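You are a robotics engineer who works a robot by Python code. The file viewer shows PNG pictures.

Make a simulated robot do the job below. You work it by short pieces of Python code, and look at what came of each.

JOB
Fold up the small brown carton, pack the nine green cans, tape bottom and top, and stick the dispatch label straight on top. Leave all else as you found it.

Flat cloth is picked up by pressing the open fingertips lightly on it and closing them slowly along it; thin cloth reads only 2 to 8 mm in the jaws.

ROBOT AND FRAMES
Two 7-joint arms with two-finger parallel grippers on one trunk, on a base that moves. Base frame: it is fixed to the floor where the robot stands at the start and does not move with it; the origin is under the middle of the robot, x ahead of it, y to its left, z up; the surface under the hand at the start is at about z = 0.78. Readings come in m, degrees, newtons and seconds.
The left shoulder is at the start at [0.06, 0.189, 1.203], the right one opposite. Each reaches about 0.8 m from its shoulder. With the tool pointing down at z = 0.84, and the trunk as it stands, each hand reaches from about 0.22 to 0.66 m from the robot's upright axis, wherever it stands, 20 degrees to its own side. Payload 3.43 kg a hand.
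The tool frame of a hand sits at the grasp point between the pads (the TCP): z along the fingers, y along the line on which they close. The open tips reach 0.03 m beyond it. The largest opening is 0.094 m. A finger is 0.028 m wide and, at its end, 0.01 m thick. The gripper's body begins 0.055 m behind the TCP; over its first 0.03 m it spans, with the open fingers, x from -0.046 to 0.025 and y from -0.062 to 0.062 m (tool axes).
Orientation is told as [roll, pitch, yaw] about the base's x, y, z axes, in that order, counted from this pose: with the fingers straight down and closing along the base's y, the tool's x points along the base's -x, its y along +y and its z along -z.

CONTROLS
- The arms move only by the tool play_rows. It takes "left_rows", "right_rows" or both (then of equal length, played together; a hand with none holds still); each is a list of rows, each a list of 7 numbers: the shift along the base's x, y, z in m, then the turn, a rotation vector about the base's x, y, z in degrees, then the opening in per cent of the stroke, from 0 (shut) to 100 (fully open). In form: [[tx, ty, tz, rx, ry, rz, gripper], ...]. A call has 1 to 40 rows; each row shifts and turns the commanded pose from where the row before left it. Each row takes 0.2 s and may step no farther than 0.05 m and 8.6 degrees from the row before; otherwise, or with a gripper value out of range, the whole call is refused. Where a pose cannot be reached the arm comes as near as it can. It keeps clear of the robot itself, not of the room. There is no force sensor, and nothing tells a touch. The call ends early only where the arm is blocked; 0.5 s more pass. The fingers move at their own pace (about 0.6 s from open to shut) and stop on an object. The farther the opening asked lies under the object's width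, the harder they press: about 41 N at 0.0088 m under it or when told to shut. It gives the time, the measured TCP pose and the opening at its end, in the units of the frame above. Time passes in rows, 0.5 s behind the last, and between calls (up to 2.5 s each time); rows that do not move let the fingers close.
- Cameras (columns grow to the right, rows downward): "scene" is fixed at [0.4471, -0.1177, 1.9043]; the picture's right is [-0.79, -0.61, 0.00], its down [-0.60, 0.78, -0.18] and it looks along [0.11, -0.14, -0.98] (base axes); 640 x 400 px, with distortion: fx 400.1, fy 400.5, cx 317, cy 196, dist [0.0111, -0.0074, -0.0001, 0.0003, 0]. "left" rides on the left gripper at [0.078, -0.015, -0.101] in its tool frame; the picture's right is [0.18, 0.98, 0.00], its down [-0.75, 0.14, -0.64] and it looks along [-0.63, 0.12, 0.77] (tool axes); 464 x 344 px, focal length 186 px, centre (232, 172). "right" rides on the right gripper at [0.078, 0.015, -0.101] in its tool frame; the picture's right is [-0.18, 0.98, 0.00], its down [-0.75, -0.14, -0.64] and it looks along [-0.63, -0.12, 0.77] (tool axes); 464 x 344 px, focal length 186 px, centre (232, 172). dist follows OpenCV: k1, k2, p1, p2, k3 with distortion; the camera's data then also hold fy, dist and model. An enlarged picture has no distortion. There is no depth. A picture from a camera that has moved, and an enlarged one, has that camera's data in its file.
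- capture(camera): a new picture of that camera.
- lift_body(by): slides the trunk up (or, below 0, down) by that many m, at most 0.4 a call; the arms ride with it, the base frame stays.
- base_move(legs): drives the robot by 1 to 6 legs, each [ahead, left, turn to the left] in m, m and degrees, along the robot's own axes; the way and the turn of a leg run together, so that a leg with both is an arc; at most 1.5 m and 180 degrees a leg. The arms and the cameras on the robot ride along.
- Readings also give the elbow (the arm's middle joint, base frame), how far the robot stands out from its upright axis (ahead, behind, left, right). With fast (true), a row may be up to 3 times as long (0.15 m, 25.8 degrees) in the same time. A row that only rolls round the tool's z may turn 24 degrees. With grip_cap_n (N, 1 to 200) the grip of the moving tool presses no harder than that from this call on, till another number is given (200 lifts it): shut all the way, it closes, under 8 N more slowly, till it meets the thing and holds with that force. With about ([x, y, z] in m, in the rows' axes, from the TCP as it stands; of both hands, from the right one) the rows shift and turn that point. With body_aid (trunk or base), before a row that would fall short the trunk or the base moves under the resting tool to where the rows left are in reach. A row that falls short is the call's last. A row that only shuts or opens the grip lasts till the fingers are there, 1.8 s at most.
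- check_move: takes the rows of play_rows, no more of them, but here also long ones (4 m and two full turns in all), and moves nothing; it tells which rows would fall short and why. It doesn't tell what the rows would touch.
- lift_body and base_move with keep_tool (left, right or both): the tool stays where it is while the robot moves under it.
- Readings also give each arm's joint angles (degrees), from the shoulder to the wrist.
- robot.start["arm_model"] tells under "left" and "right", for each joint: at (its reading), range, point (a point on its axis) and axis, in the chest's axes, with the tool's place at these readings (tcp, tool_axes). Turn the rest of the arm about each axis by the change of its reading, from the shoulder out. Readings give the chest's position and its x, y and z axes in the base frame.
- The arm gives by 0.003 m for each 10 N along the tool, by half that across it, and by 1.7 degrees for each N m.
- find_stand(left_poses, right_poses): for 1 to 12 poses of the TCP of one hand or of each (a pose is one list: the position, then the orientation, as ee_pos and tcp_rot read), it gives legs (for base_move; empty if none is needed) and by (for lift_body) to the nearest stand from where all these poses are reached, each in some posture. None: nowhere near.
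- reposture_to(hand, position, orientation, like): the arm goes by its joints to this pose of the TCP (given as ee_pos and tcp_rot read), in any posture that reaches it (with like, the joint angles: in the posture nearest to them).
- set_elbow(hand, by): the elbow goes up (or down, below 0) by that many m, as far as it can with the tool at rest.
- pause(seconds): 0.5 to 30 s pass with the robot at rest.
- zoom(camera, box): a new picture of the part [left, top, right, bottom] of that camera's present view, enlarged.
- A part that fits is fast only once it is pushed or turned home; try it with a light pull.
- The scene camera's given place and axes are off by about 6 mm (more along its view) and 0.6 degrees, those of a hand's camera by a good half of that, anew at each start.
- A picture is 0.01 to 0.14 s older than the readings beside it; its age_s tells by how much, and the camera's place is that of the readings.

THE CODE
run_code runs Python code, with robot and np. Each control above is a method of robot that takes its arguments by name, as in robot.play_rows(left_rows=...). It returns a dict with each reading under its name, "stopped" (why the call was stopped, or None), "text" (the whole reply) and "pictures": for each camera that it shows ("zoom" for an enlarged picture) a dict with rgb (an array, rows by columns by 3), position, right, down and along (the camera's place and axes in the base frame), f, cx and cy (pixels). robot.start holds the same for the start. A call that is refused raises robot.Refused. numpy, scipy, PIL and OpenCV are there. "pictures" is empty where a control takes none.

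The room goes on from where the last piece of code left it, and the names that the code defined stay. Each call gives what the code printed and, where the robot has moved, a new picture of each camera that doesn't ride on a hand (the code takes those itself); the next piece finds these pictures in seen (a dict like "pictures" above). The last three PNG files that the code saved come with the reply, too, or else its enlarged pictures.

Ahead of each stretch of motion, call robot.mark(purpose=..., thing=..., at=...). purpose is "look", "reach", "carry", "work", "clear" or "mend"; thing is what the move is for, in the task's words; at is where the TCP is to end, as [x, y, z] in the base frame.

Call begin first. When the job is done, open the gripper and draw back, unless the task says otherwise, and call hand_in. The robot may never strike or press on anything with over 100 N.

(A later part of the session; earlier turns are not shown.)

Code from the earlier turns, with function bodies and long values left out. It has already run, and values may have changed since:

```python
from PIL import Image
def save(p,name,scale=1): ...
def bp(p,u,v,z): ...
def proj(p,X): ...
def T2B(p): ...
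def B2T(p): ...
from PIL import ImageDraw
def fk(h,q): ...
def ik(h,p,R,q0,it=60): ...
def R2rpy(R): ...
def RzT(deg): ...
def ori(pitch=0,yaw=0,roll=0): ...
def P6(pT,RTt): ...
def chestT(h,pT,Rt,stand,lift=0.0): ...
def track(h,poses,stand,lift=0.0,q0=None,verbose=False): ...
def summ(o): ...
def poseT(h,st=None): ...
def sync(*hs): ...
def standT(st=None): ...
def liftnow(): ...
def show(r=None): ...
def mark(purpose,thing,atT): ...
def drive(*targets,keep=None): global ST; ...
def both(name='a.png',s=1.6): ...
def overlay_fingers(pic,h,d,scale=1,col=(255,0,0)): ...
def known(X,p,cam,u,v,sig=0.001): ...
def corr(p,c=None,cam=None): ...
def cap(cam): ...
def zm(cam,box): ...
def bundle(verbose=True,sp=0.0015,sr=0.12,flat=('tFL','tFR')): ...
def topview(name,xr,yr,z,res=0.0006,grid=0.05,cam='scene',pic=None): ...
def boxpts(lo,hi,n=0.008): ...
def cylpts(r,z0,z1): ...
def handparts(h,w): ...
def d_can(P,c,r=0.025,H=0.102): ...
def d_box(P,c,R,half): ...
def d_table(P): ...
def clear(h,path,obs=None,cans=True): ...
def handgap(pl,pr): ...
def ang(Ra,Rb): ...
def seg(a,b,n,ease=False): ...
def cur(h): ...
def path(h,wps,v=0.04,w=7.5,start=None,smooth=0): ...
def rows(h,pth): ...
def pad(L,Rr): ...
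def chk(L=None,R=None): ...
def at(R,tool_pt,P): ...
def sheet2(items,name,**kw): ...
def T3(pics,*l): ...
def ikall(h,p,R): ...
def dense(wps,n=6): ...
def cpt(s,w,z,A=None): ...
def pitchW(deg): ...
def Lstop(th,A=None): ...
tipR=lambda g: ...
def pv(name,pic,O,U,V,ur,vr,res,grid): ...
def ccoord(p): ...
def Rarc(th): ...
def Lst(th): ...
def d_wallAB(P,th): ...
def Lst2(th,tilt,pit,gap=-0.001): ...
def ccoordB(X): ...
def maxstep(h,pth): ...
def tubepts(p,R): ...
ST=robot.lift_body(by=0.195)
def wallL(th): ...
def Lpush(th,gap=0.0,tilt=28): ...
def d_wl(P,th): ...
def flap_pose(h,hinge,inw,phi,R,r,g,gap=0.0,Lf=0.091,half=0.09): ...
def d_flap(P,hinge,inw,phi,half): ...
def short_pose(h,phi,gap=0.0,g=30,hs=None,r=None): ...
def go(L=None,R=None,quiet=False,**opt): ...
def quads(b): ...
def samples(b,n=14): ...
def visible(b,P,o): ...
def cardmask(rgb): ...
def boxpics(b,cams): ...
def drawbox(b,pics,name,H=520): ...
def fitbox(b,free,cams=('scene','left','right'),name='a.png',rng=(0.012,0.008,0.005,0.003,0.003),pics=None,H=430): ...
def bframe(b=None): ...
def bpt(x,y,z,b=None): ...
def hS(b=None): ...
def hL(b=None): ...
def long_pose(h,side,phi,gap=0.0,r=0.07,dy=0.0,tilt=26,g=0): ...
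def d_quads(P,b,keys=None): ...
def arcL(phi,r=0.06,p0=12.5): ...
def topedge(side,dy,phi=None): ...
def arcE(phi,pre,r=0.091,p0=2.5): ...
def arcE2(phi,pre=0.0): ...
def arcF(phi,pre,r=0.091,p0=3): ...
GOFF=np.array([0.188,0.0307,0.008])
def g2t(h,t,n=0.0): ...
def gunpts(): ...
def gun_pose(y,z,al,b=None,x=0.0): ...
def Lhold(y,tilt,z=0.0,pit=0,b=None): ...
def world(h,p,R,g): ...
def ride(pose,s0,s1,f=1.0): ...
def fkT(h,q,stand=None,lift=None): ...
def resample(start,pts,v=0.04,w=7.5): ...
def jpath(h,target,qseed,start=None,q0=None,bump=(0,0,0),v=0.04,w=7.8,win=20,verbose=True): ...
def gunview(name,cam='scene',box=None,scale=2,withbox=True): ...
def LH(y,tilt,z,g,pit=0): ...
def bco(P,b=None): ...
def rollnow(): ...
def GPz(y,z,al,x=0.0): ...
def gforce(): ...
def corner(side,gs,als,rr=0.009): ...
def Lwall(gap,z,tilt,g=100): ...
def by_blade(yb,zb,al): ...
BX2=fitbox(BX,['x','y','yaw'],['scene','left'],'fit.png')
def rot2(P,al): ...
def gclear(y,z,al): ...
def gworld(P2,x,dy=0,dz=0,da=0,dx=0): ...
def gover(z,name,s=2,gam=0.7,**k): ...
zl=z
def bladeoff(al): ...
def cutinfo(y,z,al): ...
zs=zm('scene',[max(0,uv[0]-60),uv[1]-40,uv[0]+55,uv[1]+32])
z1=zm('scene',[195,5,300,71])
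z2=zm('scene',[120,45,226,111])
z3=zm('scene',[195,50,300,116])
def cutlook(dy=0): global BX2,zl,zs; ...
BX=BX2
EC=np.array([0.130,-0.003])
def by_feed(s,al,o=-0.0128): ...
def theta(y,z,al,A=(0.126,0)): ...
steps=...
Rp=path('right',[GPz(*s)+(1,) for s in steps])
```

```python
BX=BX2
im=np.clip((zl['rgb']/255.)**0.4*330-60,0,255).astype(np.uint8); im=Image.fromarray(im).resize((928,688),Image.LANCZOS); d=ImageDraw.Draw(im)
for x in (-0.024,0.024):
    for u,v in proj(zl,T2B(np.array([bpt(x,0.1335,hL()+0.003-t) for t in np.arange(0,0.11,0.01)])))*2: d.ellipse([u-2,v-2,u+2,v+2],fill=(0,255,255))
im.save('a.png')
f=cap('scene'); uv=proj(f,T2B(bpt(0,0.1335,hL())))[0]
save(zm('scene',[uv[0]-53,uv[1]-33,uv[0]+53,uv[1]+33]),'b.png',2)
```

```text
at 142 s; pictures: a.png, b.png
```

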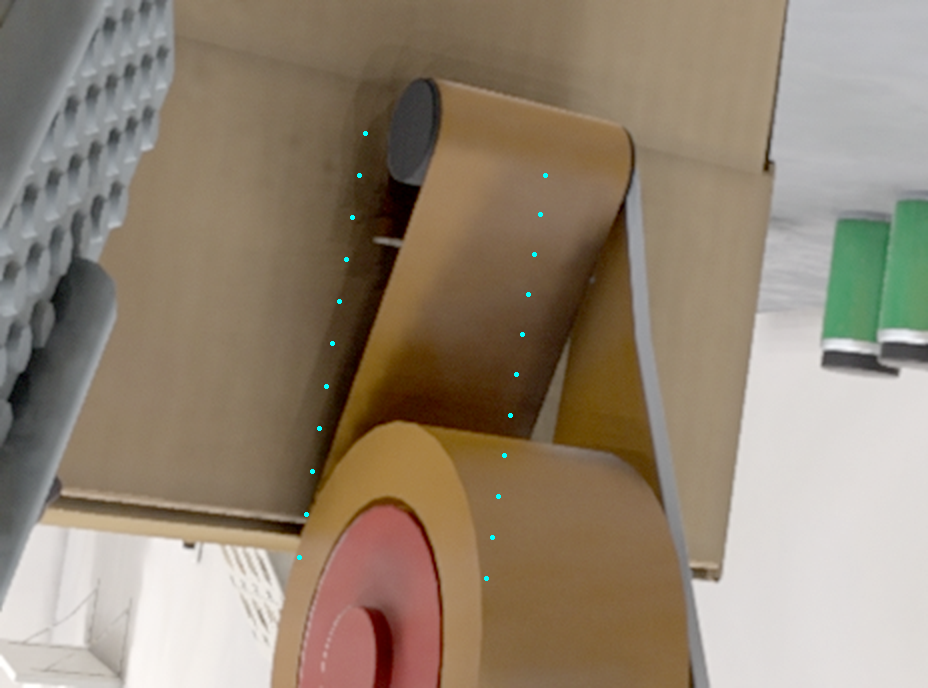

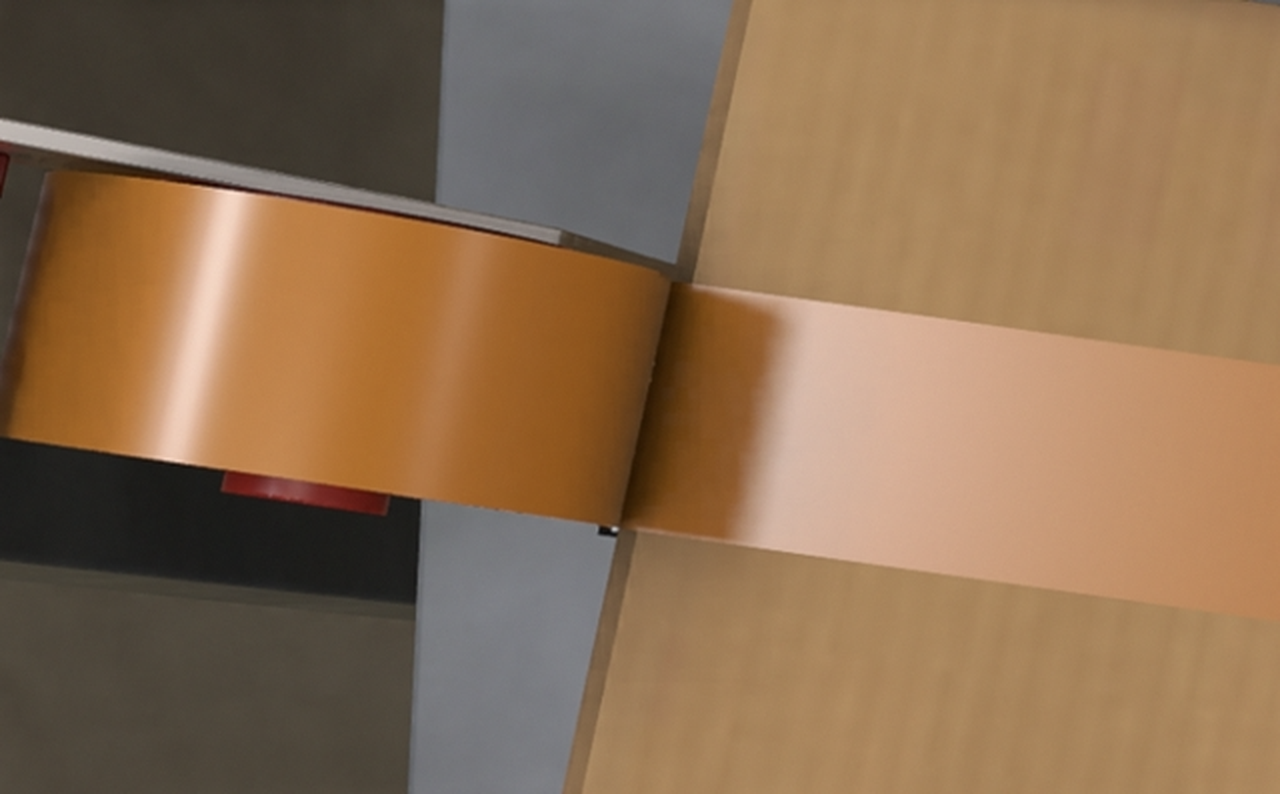

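```python
steps=[(0.180,-0.075,37),(0.200,-0.035,35),(0.210,0.01,33),(0.205,0.05,30)]
Rp=path('right',[GPz(*s)+(1,) for s in steps])
print(summ(track('right',[(p,R) for p,R,g in Rp],standT(),liftnow(),ST['right_joint angles'])), [round(np.linalg.norm(a[0]-b[0]),3) for a,b in zip([cur('right')]+Rp,Rp)])
Rp=path('right',[GPz(*s) for s in steps],v=0.045)
mark('clear','tape gun',Rp[-1][0])
go(R=Rp); gforce()
pl=cap('left'); uv=proj(pl,T2B(bpt(0,0.1335,hL()-0.03)))[0]
zl=zm('left',[uv[0]-42,uv[1]-25,uv[0]+36,uv[1]+33]); im=np.clip((zl['rgb']/255.)**0.55*255,0,255).astype(np.uint8); Image.fromarray(im).resize((928,688),Image.LANCZOS).save('a.png')
f=cap('scene'); uv=proj(f,T2B(bpt(0,0.1335,hL())))[0]
save(zm('scene',[uv[0]-63,uv[1]-33,uv[0]+43,uv[1]+33]),'b.png',2)
```

```text
err 0.000 margin 21 [np.float64(0.028), np.float64(0.045), np.float64(0.048), np.float64(0.046)]
t 144.9 stopped None stand [  0.0257   0.87   -15.3   ] lift 0.191
L [0.3958 1.0679 0.9537] dev mm [ 0.8  5.1 -1.5] deg [-0.4  0.  -0. ] w 0.0935 q [  54   47   86   42   65   46 -173]
R [0.489  0.7949 1.2164] dev mm [-1.  -1.1  1.5] deg [-0.3  0.2  0.1] w 0.0264 q [-48  44  40  98  42 -92 -28]
roller [-0.0011  0.2028  0.0519] defl mm [-1.1 -2.2  1.9] turn [-0.3   0.15  0.13] w 0.0264
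at 145 s; pictures: scene, a.png, b.png
```

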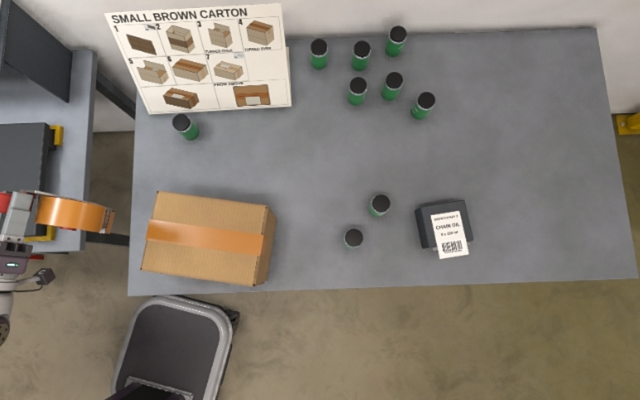

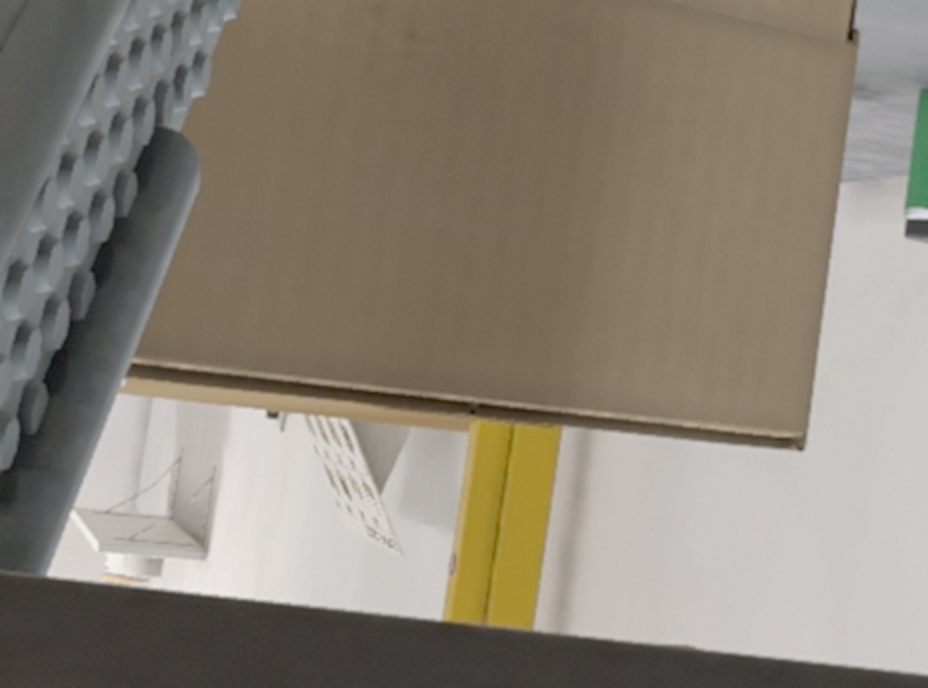

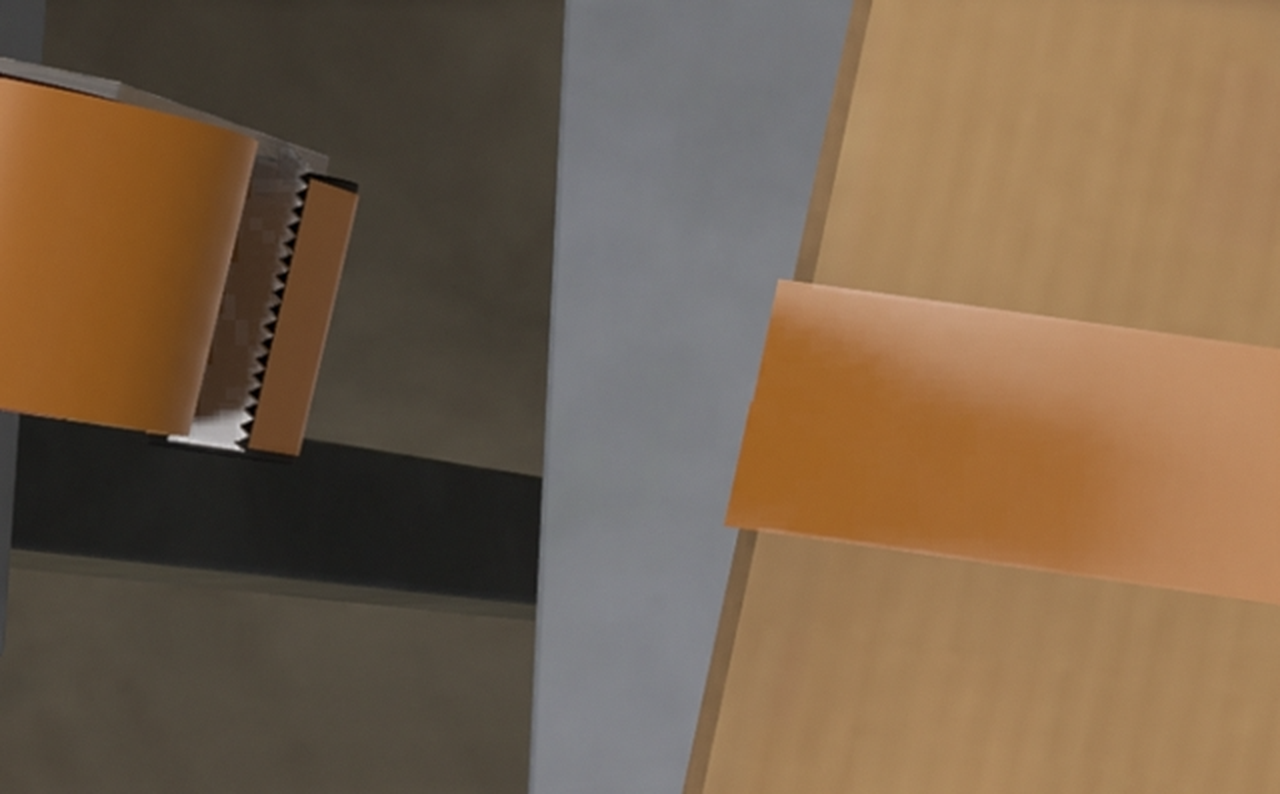

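```python
from scipy.spatial import cKDTree
def armpts(h,q,stand,lift,n=7):
    x,R,P,A=fk(h,q); Rc=RzT(stand[2]); o=np.array([stand[0],stand[1],1.2026+lift]); J=P[[0,1,2,3,5,6]]@Rc.T+o
    return np.vstack([np.linspace(a,b,n) for a,b in zip(J,J[1:])])
def handpts(h,pose): return np.vstack(list(world(h,*pose).values()))
def gap2(qL,pL,qR,pR,stand,lift):
    AL,AR=armpts('left',qL,stand,lift),armpts('right',qR,stand,lift); HL,HR=handpts('left',pL),handpts('right',pR)
    tR=cKDTree(HR); tA=cKDTree(AR)
    return min(tR.query(HL)[0].min(),tR.query(AL)[0].min()-0.05,tA.query(HL)[0].min()-0.05,tA.query(AL)[0].min()-0.10)
def legclear(st,leg=(0.36,0.75)):
    d=np.abs(RzT(st[2]).T@np.array([leg[0]-st[0],leg[1]-st[1],0]))[:2]-0.244; return np.linalg.norm(np.maximum(d,0))+min(0,d.max())-0.028
gk=[GPz(0.06,0.03,40),GPz(0.06,0.008,42),GPz(0.128,0.008,52),GPz(0.143,-0.055,58),GPz(0.147,-0.10,47)]
def Lpress(x,y,z,pitch,yaw,roll,g=0):
    R=ori(pitch,yaw,roll); tips=np.array([[a,b,0.03] for a in(-0.014,0.014) for b in(-0.01,0.01)])@R.T
    p=bpt(x,y,hL()+0.003+z)-R@np.array([0,0,0.03]); p[2]+= (R@np.array([0,0,0.03]))[2]-tips[:,2].min(); return (p,R,g)
import itertools,time
t0=time.time(); res=[]
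qL0=np.array(ST['left_joint angles']); qR0=np.array(ST['right_joint angles'])
for st in [(0.026,0.87,-15.3),(0.05,0.9,-30),(0.08,0.92,-45),(0.10,0.98,-45),(0.12,0.98,-60),(0.06,0.85,-45),(0.06,0.8,-30),(0.14,1.02,-55)]:
    lf=0.19; tr=track('right',[(p,R) for p,R,g in gk],st,lf,qR0)
    best=[]
    for y,pitch,yaw,roll in itertools.product((0.0,0.1),(10,30,50),(-150,-110,-70,-30,10),(0,90,-90)):
        pL=Lpress(0.078,y,0,pitch,yaw,roll)
        q,e,m=ik('left',*chestT('left',pL[0],pL[1],st,lf),[0,60,50,40,20,30,-90 if roll!=-90 else 0],it=30)
        if e>0.002 or m<3 or q[5]<8: continue
        g=min(gap2(q,pL,t[0],k,st,lf) for t,k in zip(tr,gk)); best.append((round(g,3),y,pitch,yaw,roll,q.round()))
    best.sort(key=lambda b:-b[0]); print(st,'leg',round(legclear(st),3),'R',summ(tr),tr[3][0].round())
    for b in best[:3]: print('    ',b)
print(time.time()-t0)
```

```text
(0.026, 0.87, -15.3) leg 0.082 R err 0.000 margin 18 [-49.  71.  55.  51.  44. -88. -60.]
     (np.float64(-0.027), 0.1, 10, -70, 0, array([-28.,  90.,   1.,  36.,   6.,  44., -31.]))
     (np.float64(-0.028), 0.1, 10, -70, 90, array([ -28.,   90.,    2.,   36.,    6.,   44., -121.]))
     (np.float64(-0.028), 0.1, 10, -70, -90, array([-28.,  90.,   1.,  36.,   6.,  44.,  59.]))
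(0.05, 0.9, -30) leg 0.071 R err 0.000 margin 21 [-56.  71.  54.  50.  36. -86. -60.]
     (np.float64(-0.016), 0.1, 10, -70, 0, array([-18.,  69.,  26.,  44.,   7.,  32., -27.]))
     (np.float64(-0.016), 0.1, 10, -70, -90, array([-18.,  69.,  26.,  44.,   7.,  32.,  63.]))
     (np.float64(-0.018), 0.1, 10, -70, 90, array([ -18.,   68.,   30.,   40.,    7.,   33., -117.]))
(0.08, 0.92, -45) leg 0.046 R err 0.000 margin 23 [-63.  72.  53.  51.  28. -86. -60.]
     (np.float64(0.006), 0.0, 10, -110, 90, array([ -13.,   81.,   13.,   37.,   12.,   43., -150.]))
     (np.float64(0.003), 0.0, 10, -110, -90, array([-13.,  82.,   9.,  41.,  12.,  42.,  29.]))
     (np.float64(0.003), 0.1, 10, -150, 0, array([  -4.,   66.,   29.,   46.,   15.,   42., -112.]))
(0.1, 0.98, -45) leg 0.074 R err 0.000 margin 22 [-53.  68.  59.  53.  18. -90. -58.]
     (np.float64(-0.003), 0.1, 50, -110, -90, array([  4.,  65.,  52.,  32.,  82.,  46., -48.]))
     (np.float64(-0.006), 0.1, 30, -110, -90, array([ -3.,  60.,  47.,  38.,  55.,  33., -19.]))
     (np.float64(-0.006), 0.1, 50, -110, 0, array([   4.,   63.,   58.,   25.,   80.,   47., -134.]))
(0.12, 0.98, -60) leg 0.047 R err 0.000 margin 25 [-62.  71.  53.  55.  12. -89. -58.]
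     (np.float64(0.03), 0.1, 30, -150, 0, array([  14.,   67.,   33.,   45.,   39.,   51., -133.]))
     (np.float64(0.012), 0.1, 10, -150, 0, array([   5.,   58.,   40.,   48.,   17.,   37., -108.]))
     (np.float64(0.012), 0.1, 30, -150, -90, array([ 14.,  68.,  29.,  48.,  39.,  50., -44.]))
(0.06, 0.85, -45) leg 0.011 R err 0.000 margin 25 [-73.  79.  39.  51.  38. -82. -65.]
     (np.float64(0.012), 0.1, 10, -150, 0, array([   4.,   56.,   43.,   48.,   16.,   38., -121.]))
     (np.float64(0.007), 0.0, 10, -150, 0, array([  -6.,   75.,   17.,   45.,   14.,   45., -109.]))
     (np.float64(0.006), 0.0, 10, -110, 90, array([  -6.,   62.,   40.,   36.,   14.,   37., -159.]))
(0.06, 0.8, -30) leg 0.013 R err 0.000 margin 22 [-71.  78.  42.  49.  51. -83. -67.]
     (np.float64(0.012), 0.1, 10, -150, 0, array([  -8.,   61.,   36.,   47.,   14.,   41., -123.]))
     (np.float64(0.001), 0.0, 30, -110, 0, array([ -10.,   62.,   44.,   37.,   50.,   37., -111.]))
     (np.float64(0.001), 0.0, 30, -110, -90, array([-10.,  63.,  41.,  39.,  51.,  37., -22.]))
(0.14, 1.02, -55) leg 0.075 R err 0.000 margin 22 [-51.  67.  63.  53.   6. -92. -58.]
     (np.float64(0.003), 0.1, 50, -110, 0, array([   8.,   55.,   71.,   23.,   87.,   43., -138.]))
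     (np.float64(0.001), 0.1, 30, -110, 0, array([   1.,   51.,   61.,   34.,   59.,   29., -107.]))
     (np.float64(0.001), 0.1, 30, -110, -90, array([  1.,  52.,  58.,  38.,  61.,  28., -20.]))
52.67303657531738
at 145 s; pictures: none, as the robot has not moved
```

```python
t0=time.time(); RES=[]
gk=[GPz(0.07,0.012,35),GPz(0.128,0.008,46),GPz(0.143,-0.055,55),GPz(0.147,-0.10,47)]
HRk=np.vstack([handpts('right',k) for k in gk]); tR=cKDTree(HRk)
cands=[]
for y,pitch,yaw,roll in itertools.product((0.03,0.11),(20,35,50,65,78),(-180,-160,-140,-120,-100),(0,90,180,-90)):
    pL=Lpress(0.08,y,0,pitch,yaw,roll); HL=handpts('left',pL); g=tR.query(HL)[0].min()
    body=HL[((HL-pL[0])@pL[1][:,2])<0.0]
    if g>0.025 and d_quads(body,BX)>0.004: cands.append((y,pitch,yaw,roll,pL,HL,g))
print(len(cands),time.time()-t0)
for st in [(0.026,0.87,-15.3),(0.08,0.90,-10),(0.08,0.95,-30),(0.12,1.02,-35),(0.12,1.0,-50),(0.12,0.98,-62),(0.14,1.04,-62)]:
  for lf in (0.19,):
    tr=track('right',[(p,R) for p,R,g in gk],st,lf,qR0); AR=np.vstack([armpts('right',t[0],st,lf) for t in tr]); tA=cKDTree(AR)
    best=[]; sh=np.array([st[0],st[1],1.2026+lf])+RzT(st[2])@[0.0585,0.19,0]
    for y,pitch,yaw,roll,pL,HL,g in cands:
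        wr=pL[0]-0.205*pL[1][:,2]
        if np.linalg.norm(wr-sh)>0.60: continue
        for seed in ([0,60,50,40,60,35,-100],[0,60,50,40,-100,-60,60]):
            q,e,m=ik('left',*chestT('left',pL[0],pL[1],st,lf),seed,it=22)
            if e>0.002 or m<4 or abs(q[5])<10: continue
            AL=armpts('left',q,st,lf)
            gg=min(g,tR.query(AL)[0].min()-0.05,tA.query(HL)[0].min()-0.05,tA.query(AL)[0].min()-0.10); best.append((round(float(gg),3),y,pitch,yaw,roll,q.round()))
    best.sort(key=lambda b:-b[0]); print(st,lf,'leg',round(legclear(st),3),'R',summ(tr),tr[2][0].round())
    for b in best[:4]: print('    ',b)
print(time.time()-t0)
```

```text
110 3.7049126625061035
(0.026, 0.87, -15.3) 0.19 leg 0.082 R err 0.000 margin 18 [-48.  68.  56.  53.  43. -88. -56.]
(0.08, 0.9, -10) 0.19 leg 0.03 R err 0.000 margin 7 [-46.  62.  69.  59.  46. -97. -48.]
     (-0.038, 0.11, 35, -120, 90, array([ -27.,  109.,  -11.,   21., -140.,  -63.,  -13.]))
(0.08, 0.95, -30) 0.19 leg 0.07 R err 0.000 margin 17 [-48.  64.  64.  55.  28. -93. -53.]
     (-0.001, 0.11, 65, -120, 90, array([  -2.,  112.,   -3.,   23., -108.,  -72.,  -38.]))
     (-0.011, 0.11, 35, -120, 90, array([ -11.,   80.,   27.,   26., -133.,  -50.,  -21.]))
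     (-0.017, 0.11, 50, -120, 90, array([  -6.,   89.,   22.,   24., -118.,  -59.,  -34.]))
(0.12, 1.02, -35) 0.19 leg 0.079 R err 0.000 margin 15 [-37.  61.  71.  57.  12. -98. -53.]
     (0.013, 0.11, 65, -120, 90, array([  -6.,  105.,    8.,   23., -101.,  -65.,  -40.]))
     (-0.005, 0.11, 50, -120, 90, array([ -10.,   88.,   24.,   24., -113.,  -54.,  -32.]))
     (-0.01, 0.11, 35, -120, 90, array([ -15.,   82.,   24.,   27., -131.,  -46.,  -15.]))
(0.12, 1.0, -50) 0.19 leg 0.074 R err 0.000 margin 22 [-51.  65.  62.  55.  11. -92. -55.]
     (0.03, 0.11, 35, -140, 0, array([   4.,   75.,   28.,   36., -135.,  -54.,   55.]))
     (0.03, 0.11, 35, -140, 180, array([ 4., 81.,  9., 53., 48., 51., 50.]))
     (0.026, 0.11, 35, -140, 90, array([   4.,   74.,   36.,   26., -136.,  -56.,  -33.]))
     (0.022, 0.11, 50, -140, 0, array([   9.,   87.,   20.,   30., -125.,  -67.,   47.]))
(0.12, 0.98, -62) 0.19 leg 0.044 R err 0.000 margin 25 [-62.  70.  51.  57.  10. -89. -55.]
     (0.04, 0.11, 50, -140, 0, array([  26.,   71.,   40.,   35., -124.,  -64.,   36.]))
     (0.038, 0.11, 35, -160, 0, array([  18.,   72.,   32.,   35., -145.,  -63.,   41.]))
     (0.037, 0.11, 35, -160, 90, array([  18.,   72.,   39.,   25., -146.,  -65.,  -47.]))
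     (0.037, 0.11, 50, -160, -90, array([  23.,   95.,    7.,   33., -138.,  -79.,  128.]))
(0.14, 1.04, -62) 0.19 leg 0.087 R err 0.000 margin 24 [-50.  68.  56.  56.  -2. -90. -55.]
     (0.038, 0.11, 35, -160, 0, array([  12.,   84.,   18.,   31., -144.,  -66.,   49.]))
     (0.038, 0.11, 50, -140, 0, array([  18.,   78.,   32.,   33., -121.,  -63.,   43.]))
     (0.035, 0.11, 35, -160, 90, array([  12.,   84.,   22.,   24., -144.,  -68.,  -39.]))
     (0.035, 0.11, 35, -140, 90, array([  13.,   66.,   45.,   28., -134.,  -52.,  -34.]))
11.692670106887817
at 145 s; pictures: none, as the robot has not moved
```

```python
f=cap('scene')
for z in (0,0.3,0.6,0.74): print(z,'nb leg',B2T(bp(f,88,237,z)).round(3),B2T(bp(f,128,240,z)).round(3),'red',B2T(bp(f,42,257,z)).round(3))
save(zm('scene',[0,190,170,300]),'a.png',1.6)
cands=[]
for y,pitch,yaw,roll in itertools.product((0.07,0.11),(35,45,55),(-160,-150,-140,-130),(0,)):
    pL=Lpress(0.08,y,0,pitch,yaw,roll); HL=handpts('left',pL); g=tR.query(HL)[0].min()
    cands.append((y,pitch,yaw,roll,pL,HL,g))
out=[]
for st in itertools.product((0.08,0.10,0.12),(0.98,1.01,1.04),(-55,-62,-70)):
    lf=0.19; lc=min(legclear(st),legclear(st,(0.49,0.97)))
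    if lc<0.035: continue
    tr=track('right',[(p,R) for p,R,g in gk],st,lf,qR0); AR=np.vstack([armpts('right',t[0],st,lf) for t in tr]); tA=cKDTree(AR)
    best=[]
    for y,pitch,yaw,roll,pL,HL,g in cands:
        q,e,m=ik('left',*chestT('left',pL[0],pL[1],st,lf),[20,70,40,35,-124,-64,36],it=22)
        if e>0.002 or m<12: continue
        AL=armpts('left',q,st,lf)
        gg=min(g,tR.query(AL)[0].min()-0.05,tA.query(HL)[0].min()-0.05,tA.query(AL)[0].min()-0.10); best.append((round(float(gg),3),y,pitch,yaw,q.round()))
    best.sort(key=lambda b:-b[0])
    if best: print(st,round(lc,3),'j1R',round(min(t[0][0] for t in tr)),best[0])
```

```text
0 nb leg [0.549 1.36  0.   ] [0.53  1.169 0.   ] red [0.46  1.568 0.   ]
0.3 nb leg [0.521 1.189 0.3  ] [0.505 1.029 0.3  ] red [0.447 1.365 0.3  ]
0.6 nb leg [0.494 1.019 0.6  ] [0.481 0.888 0.6  ] red [0.433 1.162 0.6  ]
0.74 nb leg [0.481 0.939 0.74 ] [0.469 0.823 0.74 ] red [0.427 1.067 0.74 ]
(0.08, 0.98, -55) 0.058 j1R -57 (0.031, 0.11, 35, -150, array([  14.,   84.,   16.,   34., -143.,  -64.,   49.]))
(0.08, 0.98, -62) 0.063 j1R -62 (0.036, 0.11, 35, -150, array([  22.,   76.,   25.,   37., -142.,  -61.,   45.]))
(0.08, 0.98, -70) 0.04 j1R -67 (0.039, 0.11, 45, -150, array([  36.,   80.,   25.,   35., -137.,  -70.,   38.]))
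(0.08, 1.01, -55) 0.045 j1R -52 (0.024, 0.11, 35, -140, array([  12.,   83.,   17.,   35., -138.,  -58.,   56.]))
(0.08, 1.01, -62) 0.071 j1R -57 (0.033, 0.11, 35, -150, array([  20.,   84.,   16.,   34., -143.,  -64.,   50.]))
(0.08, 1.01, -70) 0.068 j1R -62 (0.037, 0.11, 35, -150, array([  30.,   76.,   26.,   37., -142.,  -61.,   45.]))
(0.08, 1.04, -55) 0.043 j1R -47 (0.014, 0.11, 35, -130, array([  10.,   82.,   18.,   36., -133.,  -52.,   63.]))
(0.08, 1.04, -62) 0.058 j1R -52 (0.024, 0.11, 35, -140, array([  18.,   83.,   17.,   35., -138.,  -58.,   57.]))
(0.08, 1.04, -70) 0.089 j1R -57 (0.034, 0.11, 35, -150, array([  27.,   83.,   17.,   34., -142.,  -64.,   50.]))
(0.1, 0.98, -55) 0.042 j1R -58 (0.038, 0.11, 35, -150, array([  12.,   78.,   23.,   37., -141.,  -61.,   48.]))
(0.1, 0.98, -62) 0.053 j1R -62 (0.039, 0.11, 45, -150, array([  24.,   81.,   24.,   35., -135.,  -69.,   40.]))
(0.1, 1.01, -62) 0.054 j1R -57 (0.038, 0.11, 35, -150, array([  18.,   78.,   23.,   37., -141.,  -60.,   48.]))
(0.1, 1.01, -70) 0.061 j1R -61 (0.039, 0.11, 45, -150, array([  32.,   80.,   24.,   35., -135.,  -68.,   40.]))
(0.1, 1.04, -62) 0.039 j1R -51 (0.03, 0.11, 35, -140, array([  17.,   77.,   24.,   37., -135.,  -54.,   55.]))
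(0.1, 1.04, -70) 0.071 j1R -57 (0.038, 0.11, 35, -150, array([  26.,   78.,   24.,   37., -141.,  -60.,   48.]))
(0.12, 0.98, -62) 0.044 j1R -62 (0.041, 0.11, 55, -140, array([  27.,   77.,   34.,   37., -122.,  -68.,   34.]))
(0.12, 1.01, -62) 0.036 j1R -56 (0.039, 0.11, 45, -150, array([  20.,   82.,   22.,   34., -133.,  -67.,   43.]))
(0.12, 1.01, -70) 0.054 j1R -61 (0.041, 0.11, 55, -140, array([  35.,   77.,   34.,   37., -121.,  -68.,   34.]))
(0.12, 1.04, -70) 0.052 j1R -56 (0.039, 0.11, 45, -150, array([  28.,   82.,   23.,   34., -133.,  -67.,   43.]))
at 145 s; pictures: a.png
```

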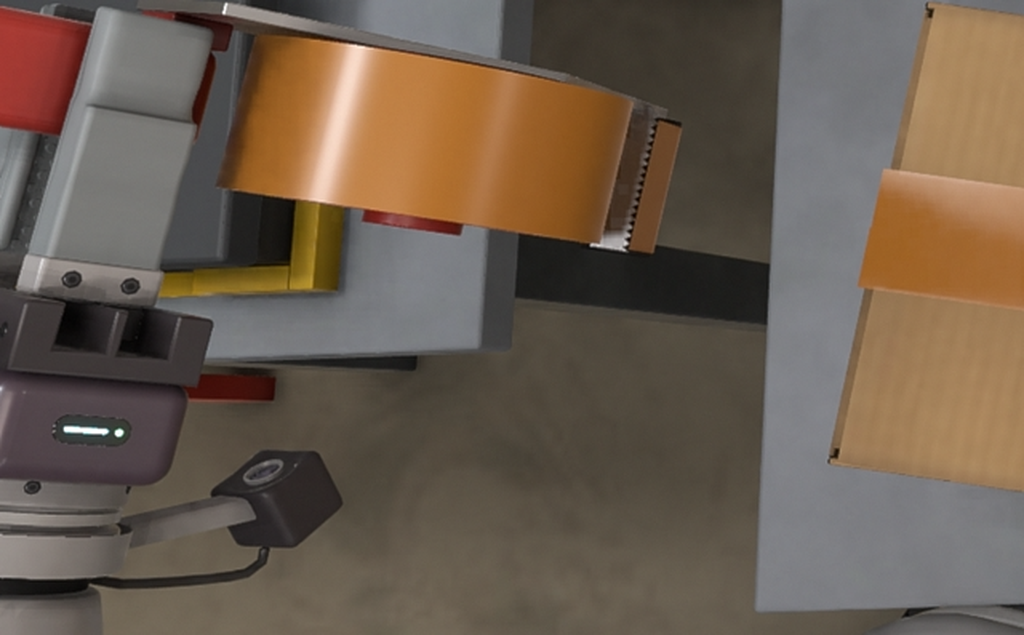

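```python
S0s=tuple(standT()); S1s=(0.10,1.02,-64); print(legclear(S1s),legclear(S1s,(0.49,0.98)))
def rel(pose,a,b):
    Q=RzT(b[2]-a[2]); return (np.array([b[0],b[1],0])+Q@(pose[0]-[a[0],a[1],0]),Q@pose[1],pose[2])
Rq=path('right',[rel(k,S1s,S0s) for k in gk]); chk(R=Rq)
LPH=Lpress(0.08,0.11,0,38,-148,0)
Lup=(LPH[0]+[0.02,0.02,0.07],LPH[1],0)
Lup0=rel(Lup,S1s,S0s); print(Lup0[0],P6(*Lup0[:2]) if False else '')
q1,e,m=ik('left',*chestT('left',Lup0[0],Lup0[1],S0s,liftnow()),[20,70,40,35,-135,-64,40]); print(q1.round(),e,m)
qL0=np.array(ST['left_joint angles']); qR0=np.array(ST['right_joint angles']); pR0=(*poseT('right'),0)
for s in np.linspace(0,1,11):
    q=qL0+s*(q1-qL0); p,R=fkT('left',q); H=handpts('left',(p,R,100))
    print(round(s,1),p.round(3),'gap %.3f'%gap2(q,(p,R,100),qR0,pR0,S0s,liftnow()),'low %.3f'%H[:,2].min(),'maxX %.2f'%H[:,0].max())
for f_ in np.linspace(0,1,6):
    st=(*ride((np.array([S0s[0],S0s[1],0]),np.eye(3),0),S0s,S1s,f_)[0][:2],S0s[2]+f_*(S1s[2]-S0s[2]))
    print(np.round(st,3),round(legclear(st),3),round(legclear(st,(0.49,0.98)),3),'R box %.3f'%d_quads(handpts('right',ride(pR0,S0s,S1s,f_)),BX),'L box %.3f'%d_quads(handpts('left',ride(Lup0,S0s,S1s,f_)),BX))
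```

```text
0.08465089066593526 0.06099483218511201
check(15/1): every row is in reach
[0.619  0.9947 1.0875] 
[  24.   65.   26.   45. -140.  -64.   47.] 3.919634128396867e-06 24.42384182417922
0.0 [0.388 1.068 0.955] gap 0.154 low 0.924 maxX 0.45
0.1 [0.378 1.11  0.931] gap 0.154 low 0.891 maxX 0.44
0.2 [0.4   1.167 0.92 ] gap 0.154 low 0.882 maxX 0.47
0.3 [0.455 1.217 0.926] gap 0.154 low 0.892 maxX 0.52
0.4 [0.533 1.241 0.949] gap 0.153 low 0.902 maxX 0.60
0.5 [0.612 1.228 0.984] gap 0.152 low 0.928 maxX 0.68
0.6 [0.675 1.181 1.021] gap 0.150 low 0.960 maxX 0.74
0.7 [0.704 1.114 1.053] gap 0.147 low 0.991 maxX 0.77
0.8 [0.698 1.049 1.074] gap 0.144 low 1.015 maxX 0.76
0.9 [0.665 1.005 1.083] gap 0.140 low 1.034 maxX 0.73
1.0 [0.619 0.995 1.087] gap 0.135 low 1.055 maxX 0.69
[  0.026   0.87  -15.3  ] 0.082 0.147 R box 0.076 L box 0.335
[  0.03    0.904 -25.04 ] 0.092 0.114 R box 0.045 L box 0.273
[  0.04    0.937 -34.78 ] 0.098 0.084 R box 0.041 L box 0.212
[  0.055   0.968 -44.52 ] 0.098 0.062 R box 0.041 L box 0.154
[  0.075   0.996 -54.26 ] 0.094 0.056 R box 0.042 L box 0.106
[  0.1    1.02 -64.  ] 0.085 0.061 R box 0.065 L box 0.073
at 145 s; pictures: scene
```

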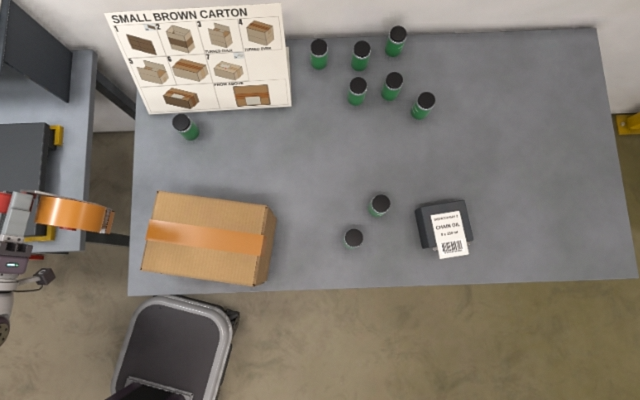

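```python
pL,RL,_=cur('left')
Lp=path('left',[(pL+[0.0,-0.01,0.13],ori(40,-62),0)],v=0.045)
print(summ(track('left',[(p,R) for p,R,g in Lp],standT(),liftnow(),ST['left_joint angles'])),handgap(Lp,[cur('right')]*len(Lp)))
mark('mend','small brown carton',rel(Lp[-1],S0s,S1s)[0])
go(Lp)
drive(S1s)
S1r=tuple(standT())
qL0=np.array(ST['left_joint angles']); qR0=np.array(ST['right_joint angles']); pR0=(*poseT('right'),0)
q1,e,m=ik('left',*chestT('left',Lup[0],Lup[1],S1r,liftnow()),[20,70,40,35,-135,-64,40]); print(q1.round(),e,m)
for s in np.linspace(0,1,11):
    q=qL0+s*(q1-qL0); p,R=fkT('left',q); H=handpts('left',(p,R,0))
    print(round(s,1),p.round(3),'gap %.3f'%gap2(q,(p,R,0),qR0,pR0,S1r,liftnow()),'low %.3f'%H[:,2].min(),'maxX %.2f'%H[:,0].max(),'box %.3f'%d_quads(H,BX))
```

```text
err 0.000 margin 0 (0.1831, 2)
t 145.9 stopped None stand [  0.0257   0.87   -15.3   ] lift 0.191
L [0.3951 1.0548 1.0826] dev mm [ 0.2  2.1 -2.6] deg [-0.1 -0.1  0.1] w 0.0 q [  50    0   96   74   73   42 -166]
R [0.4885 0.795  1.2165] dev mm [-1.4 -1.   1.6] deg [-0.3  0.2  0.1] w 0.0264 q [-48  44  40  98  42 -92 -29]
t 148.9 stopped None stand [  0.1051   1.0254 -64.3   ] lift 0.192
L [0.4874 0.8697 1.0826] dev mm [0. 0. 0.] deg [0. 0. 0.] w 0.0 q [  50    1   96   74   72   42 -166]
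R [0.3535 0.6276 1.2156] dev mm [0. 0. 0.] deg [0. 0. 0.] w 0.0264 q [-48  44  40  98  42 -92 -28]
[  24.   65.   26.   45. -139.  -63.   47.] 3.8978836938718015e-06 24.91037949496001
0.0 [0.484 0.874 1.085] gap 0.154 low 1.053 maxX 0.58 box 0.200
0.1 [0.51  0.905 1.061] gap 0.154 low 1.027 maxX 0.61 box 0.226
0.2 [0.567 0.923 1.049] gap 0.154 low 1.016 maxX 0.64 box 0.254
0.3 [0.64  0.913 1.051] gap 0.153 low 1.019 maxX 0.69 box 0.262
0.4 [0.706 0.87  1.066] gap 0.152 low 1.035 maxX 0.75 box 0.256
0.5 [0.748 0.803 1.089] gap 0.151 low 1.058 maxX 0.78 box 0.237
0.6 [0.753 0.728 1.111] gap 0.149 low 1.080 maxX 0.79 box 0.208
0.7 [0.723 0.664 1.124] gap 0.146 low 1.092 maxX 0.79 box 0.185
0.8 [0.672 0.628 1.122] gap 0.143 low 1.090 maxX 0.77 box 0.152
0.9 [0.62  0.627 1.108] gap 0.138 low 1.074 maxX 0.75 box 0.104
1.0 [0.585 0.657 1.087] gap 0.134 low 1.055 maxX 0.75 box 0.073
at 149 s; pictures: scene
```

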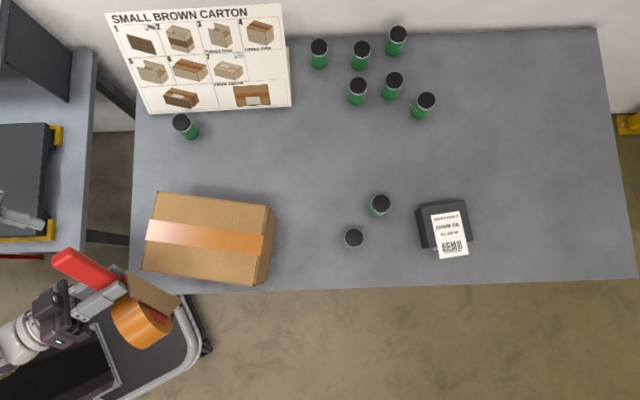

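```python
mark('mend','small brown carton',Lup[0])
p6=P6(Lup[0],Lup[1])
ST=robot.reposture_to(hand='left',position=[float(x) for x in p6[:3]],orientation=[float(x) for x in p6[3:]],like=[float(x) for x in q1]); sync(); show()
BX=fitbox(BX,['x','y','yaw'],['scene','left'],'fit.png')
both('a.png')
```

```text
t 152.9 stopped None stand [  0.1051   1.0254 -64.3   ] lift 0.189
L [0.5856 0.6557 1.0864] dev mm [0. 0. 0.] deg [0. 0. 0.] w 0.0 q [  24   68   16   57 -138  -61   44]
R [0.3531 0.6279 1.2156] dev mm [0. 0. 0.] deg [0. 0. 0.] w 0.0264 q [-48  44  40  99  42 -92 -28]
{'x': 0.4533, 'y': 0.531, 'yaw': -10.0} n [177, 162] med mm 1.0
at 153 s; pictures: scene, fit.png, a.png
```

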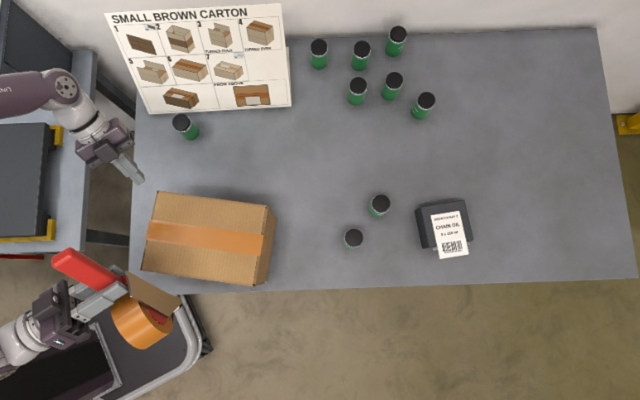

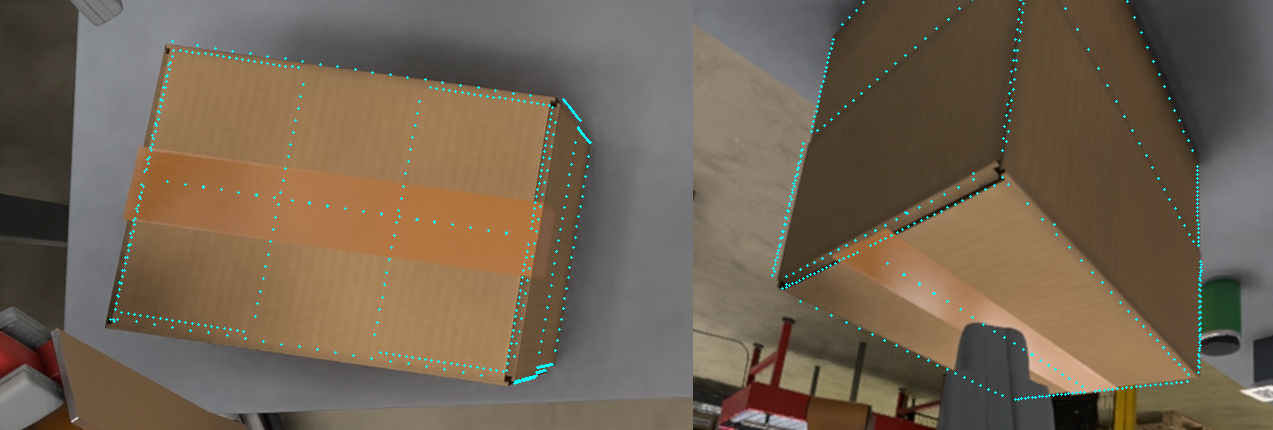

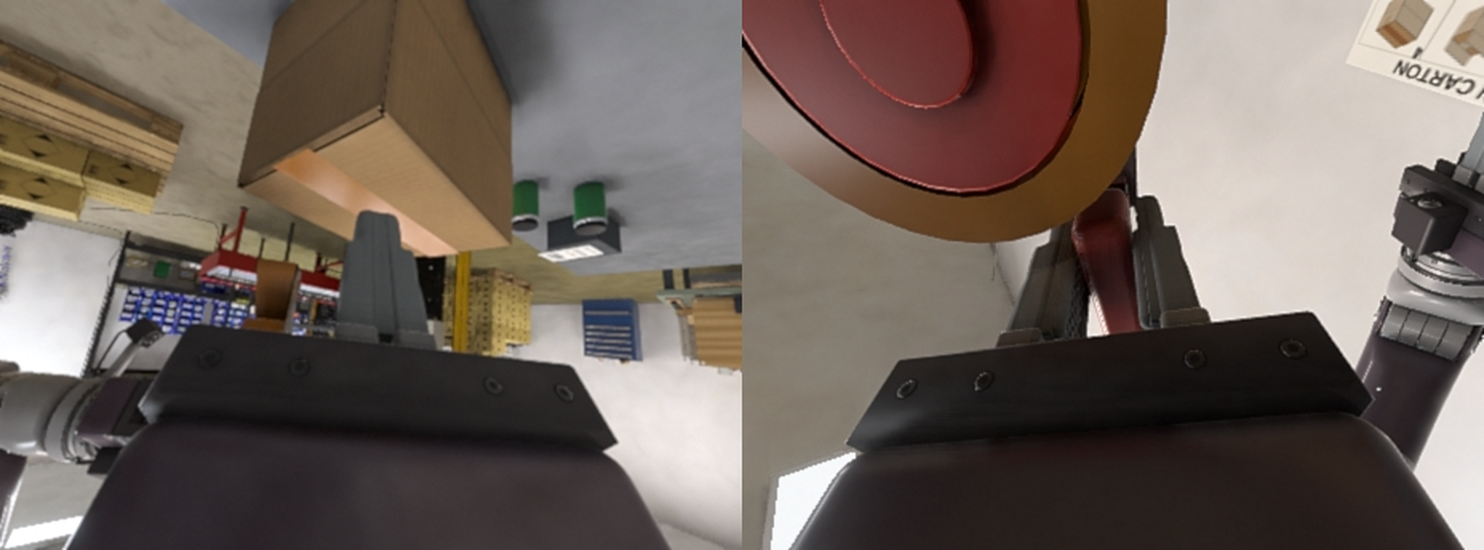

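```python
BX=fitbox(BX,['x','y','yaw'],['scene'],None)
GCOR=np.array([0,0.003,0.0])
L1p=Lpress(0.077,0.105,0.004,38,-148,0)
Lp=path('left',[L1p],v=0.03)
Rp=path('right',[GPz(0.075,0.06,33),GPz(0.065,0.024,35)])
Lp,Rp=pad(Lp,Rp); chk(Lp,Rp)
tl=track('left',[(p,R) for p,R,g in Lp],S1r,liftnow(),ST['left_joint angles']); tr=track('right',[(p,R) for p,R,g in Rp],S1r,liftnow(),ST['right_joint angles'])
print(summ(tl),summ(tr),[round(gap2(a[0],b,c[0],d,S1r,liftnow()),3) for a,b,c,d in zip(tl,Lp,tr,Rp)],[round(d_quads(handpts('right',k),BX),3) for k in Rp])
```

```text
{'x': 0.452, 'y': 0.5323, 'yaw': -10.1} n [189] med mm 0.8
check(8/1): every row is in reach
err 0.000 margin 27 err 0.000 margin 23 [np.float64(0.141), np.float64(0.131), np.float64(0.102), np.float64(0.083), np.float64(0.066), np.float64(0.05), np.float64(0.035), np.float64(0.047)] [np.float64(0.049), np.float64(0.043), np.float64(0.044), np.float64(0.045), np.float64(0.046), np.float64(0.047), np.float64(0.048), np.float64(0.012)]
at 153 s; pictures: scene, 604_zoom.png
```

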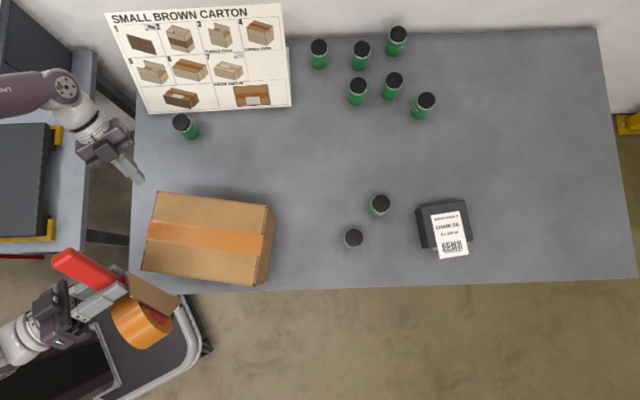

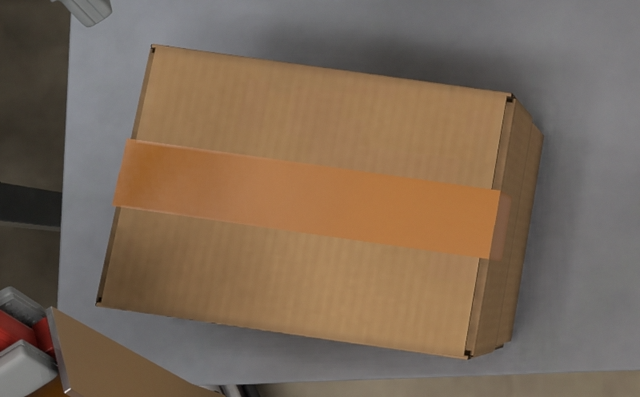

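```python
mark('mend','tape',Rp[-1][0])
go(Lp,Rp); gforce()
f=cap('scene'); p,R=poseT('right'); uv=proj(f,T2B(p+R@GOFF))[0]
zs=zm('scene',[max(0,uv[0]-70),uv[1]-50,uv[0]+50,uv[1]+25]); gover(zs,'a.png',dy=0.003)
zl=cap('left'); gover(zl,'b.png',s=2.5,dy=0.003)
```

```text
t 155.5 stopped None stand [  0.1051   1.0254 -64.3   ] lift 0.189
L [0.562  0.6332 1.0225] dev mm [0.2 1.2 1. ] deg [-0.   0.   0.1] w 0.0 q [  20   79   14   49 -135  -58   44]
R [0.4707 0.674  1.182 ] dev mm [ 1.3 -2.1  1.2] deg [0.3 0.2 0. ] w 0.0264 q [-34  55  35  85 -20 -85 -33]
roller [0.0008 0.064  0.0247] defl mm [ 0.8 -1.   0.7] turn [0.3  0.28 0.  ] w 0.0264
at 156 s; pictures: scene, a.png, b.png
```

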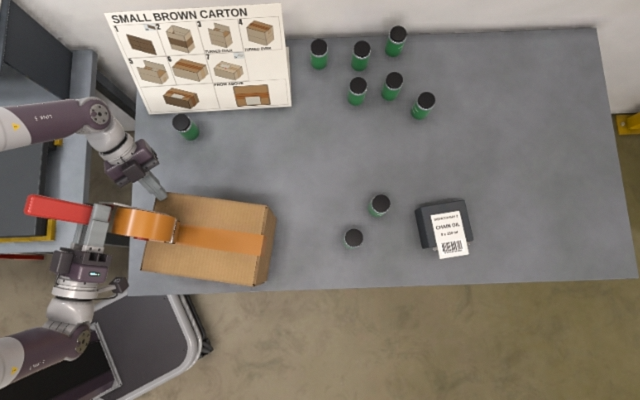

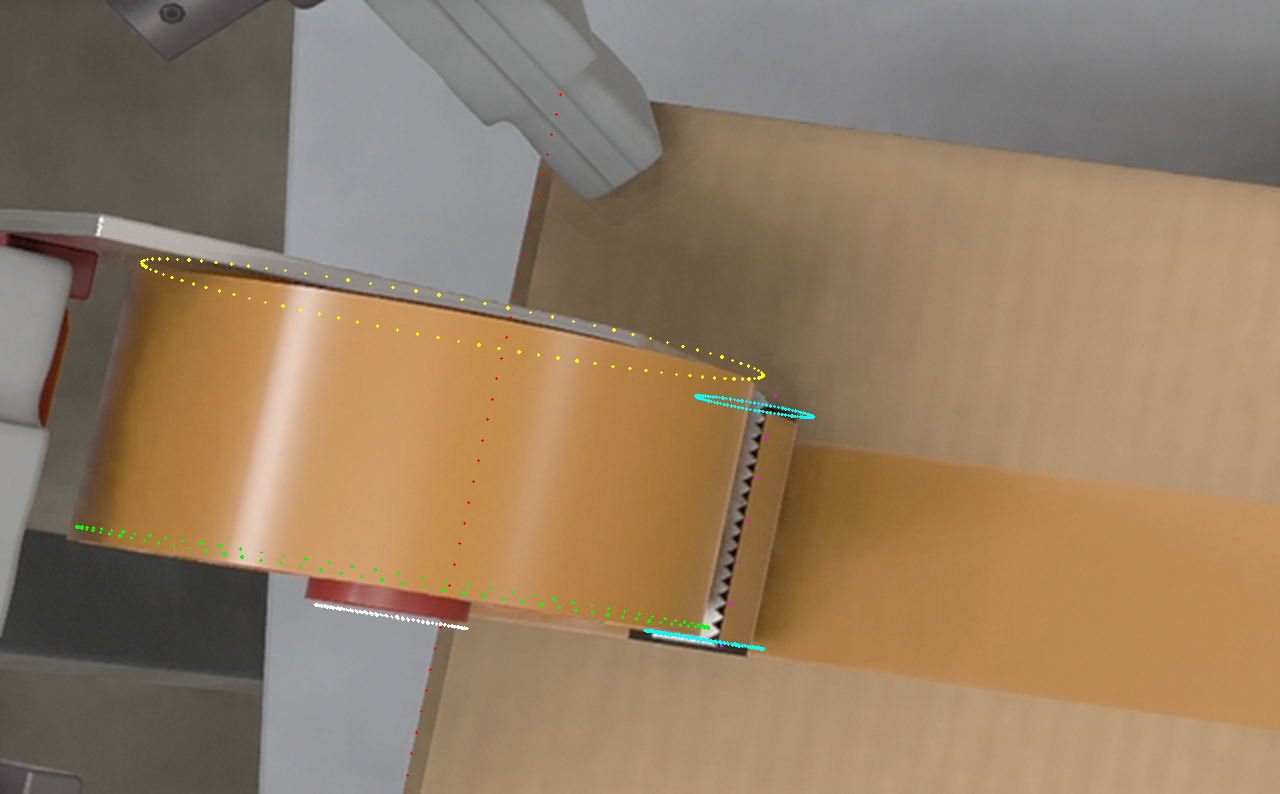

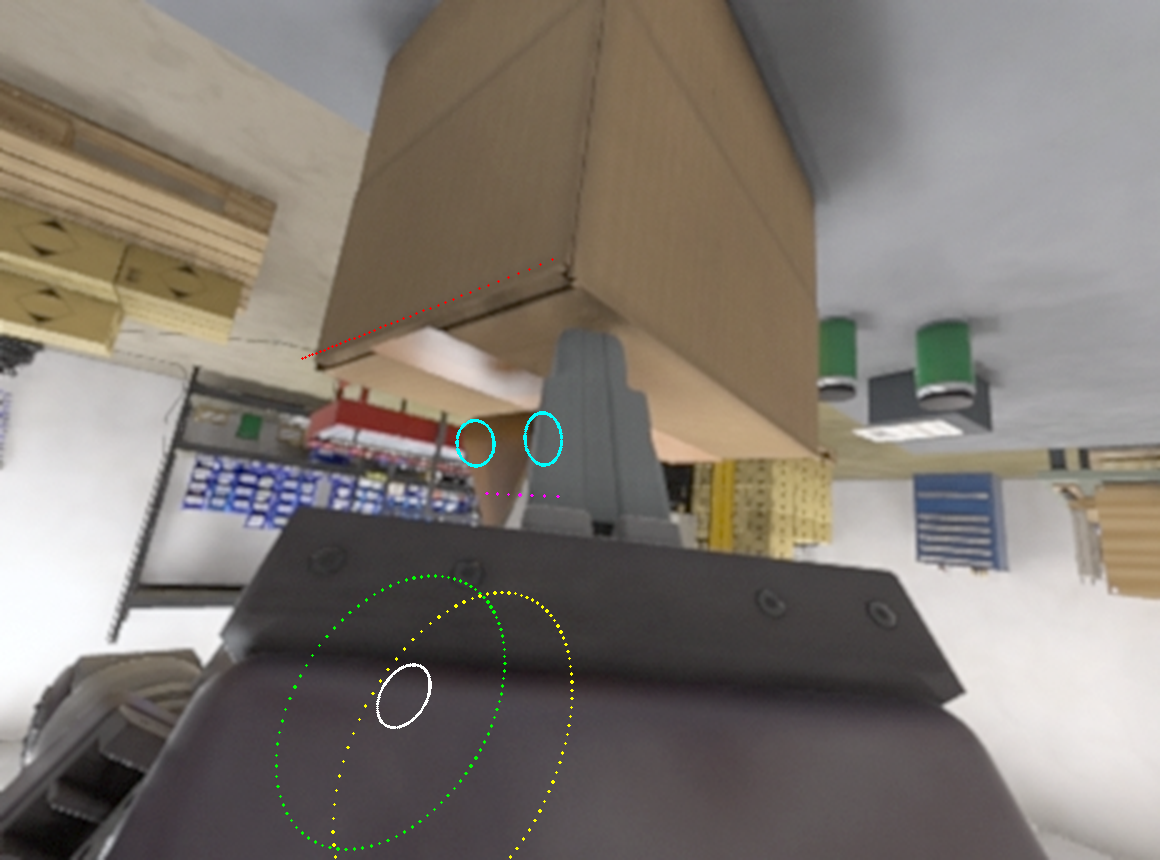

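```python
GCOR=np.array([0,0.005,0.0])
Lp=path('left',[Lpress(0.073,0.100,0.002,38,-148,0)+(1,),Lpress(0.073,0.100,-0.006,38,-148,0)+(2,)])
Rp=path('right',[GPz(0.065,0.016,35,x=-0.001)+(1,),GPz(0.065,0.007,35,x=-0.001)+(2,)])
mark('work','tape',Rp[-1][0])
go(Lp,Rp); gforce()
```

```text
t 156.6 stopped None stand [  0.1051   1.0255 -64.3   ] lift 0.191
L [0.5572 0.6273 1.0157] dev mm [ 0.2 -0.5  4.2] deg [-0.2  0.1 -0. ] w 0.0 q [  20   81   13   47 -135  -58   45]
R [0.4682 0.6743 1.1667] dev mm [ 0.1 -0.   2.9] deg [-0.5 -0.1  0.1] w 0.0264 q [-34  58  34  82 -20 -85 -34]
roller [-0.0001  0.0635  0.0107] defl mm [ 0.9 -1.5  3.7] turn [-0.5  -0.23  0.07] w 0.0264
at 157 s; pictures: scene
```

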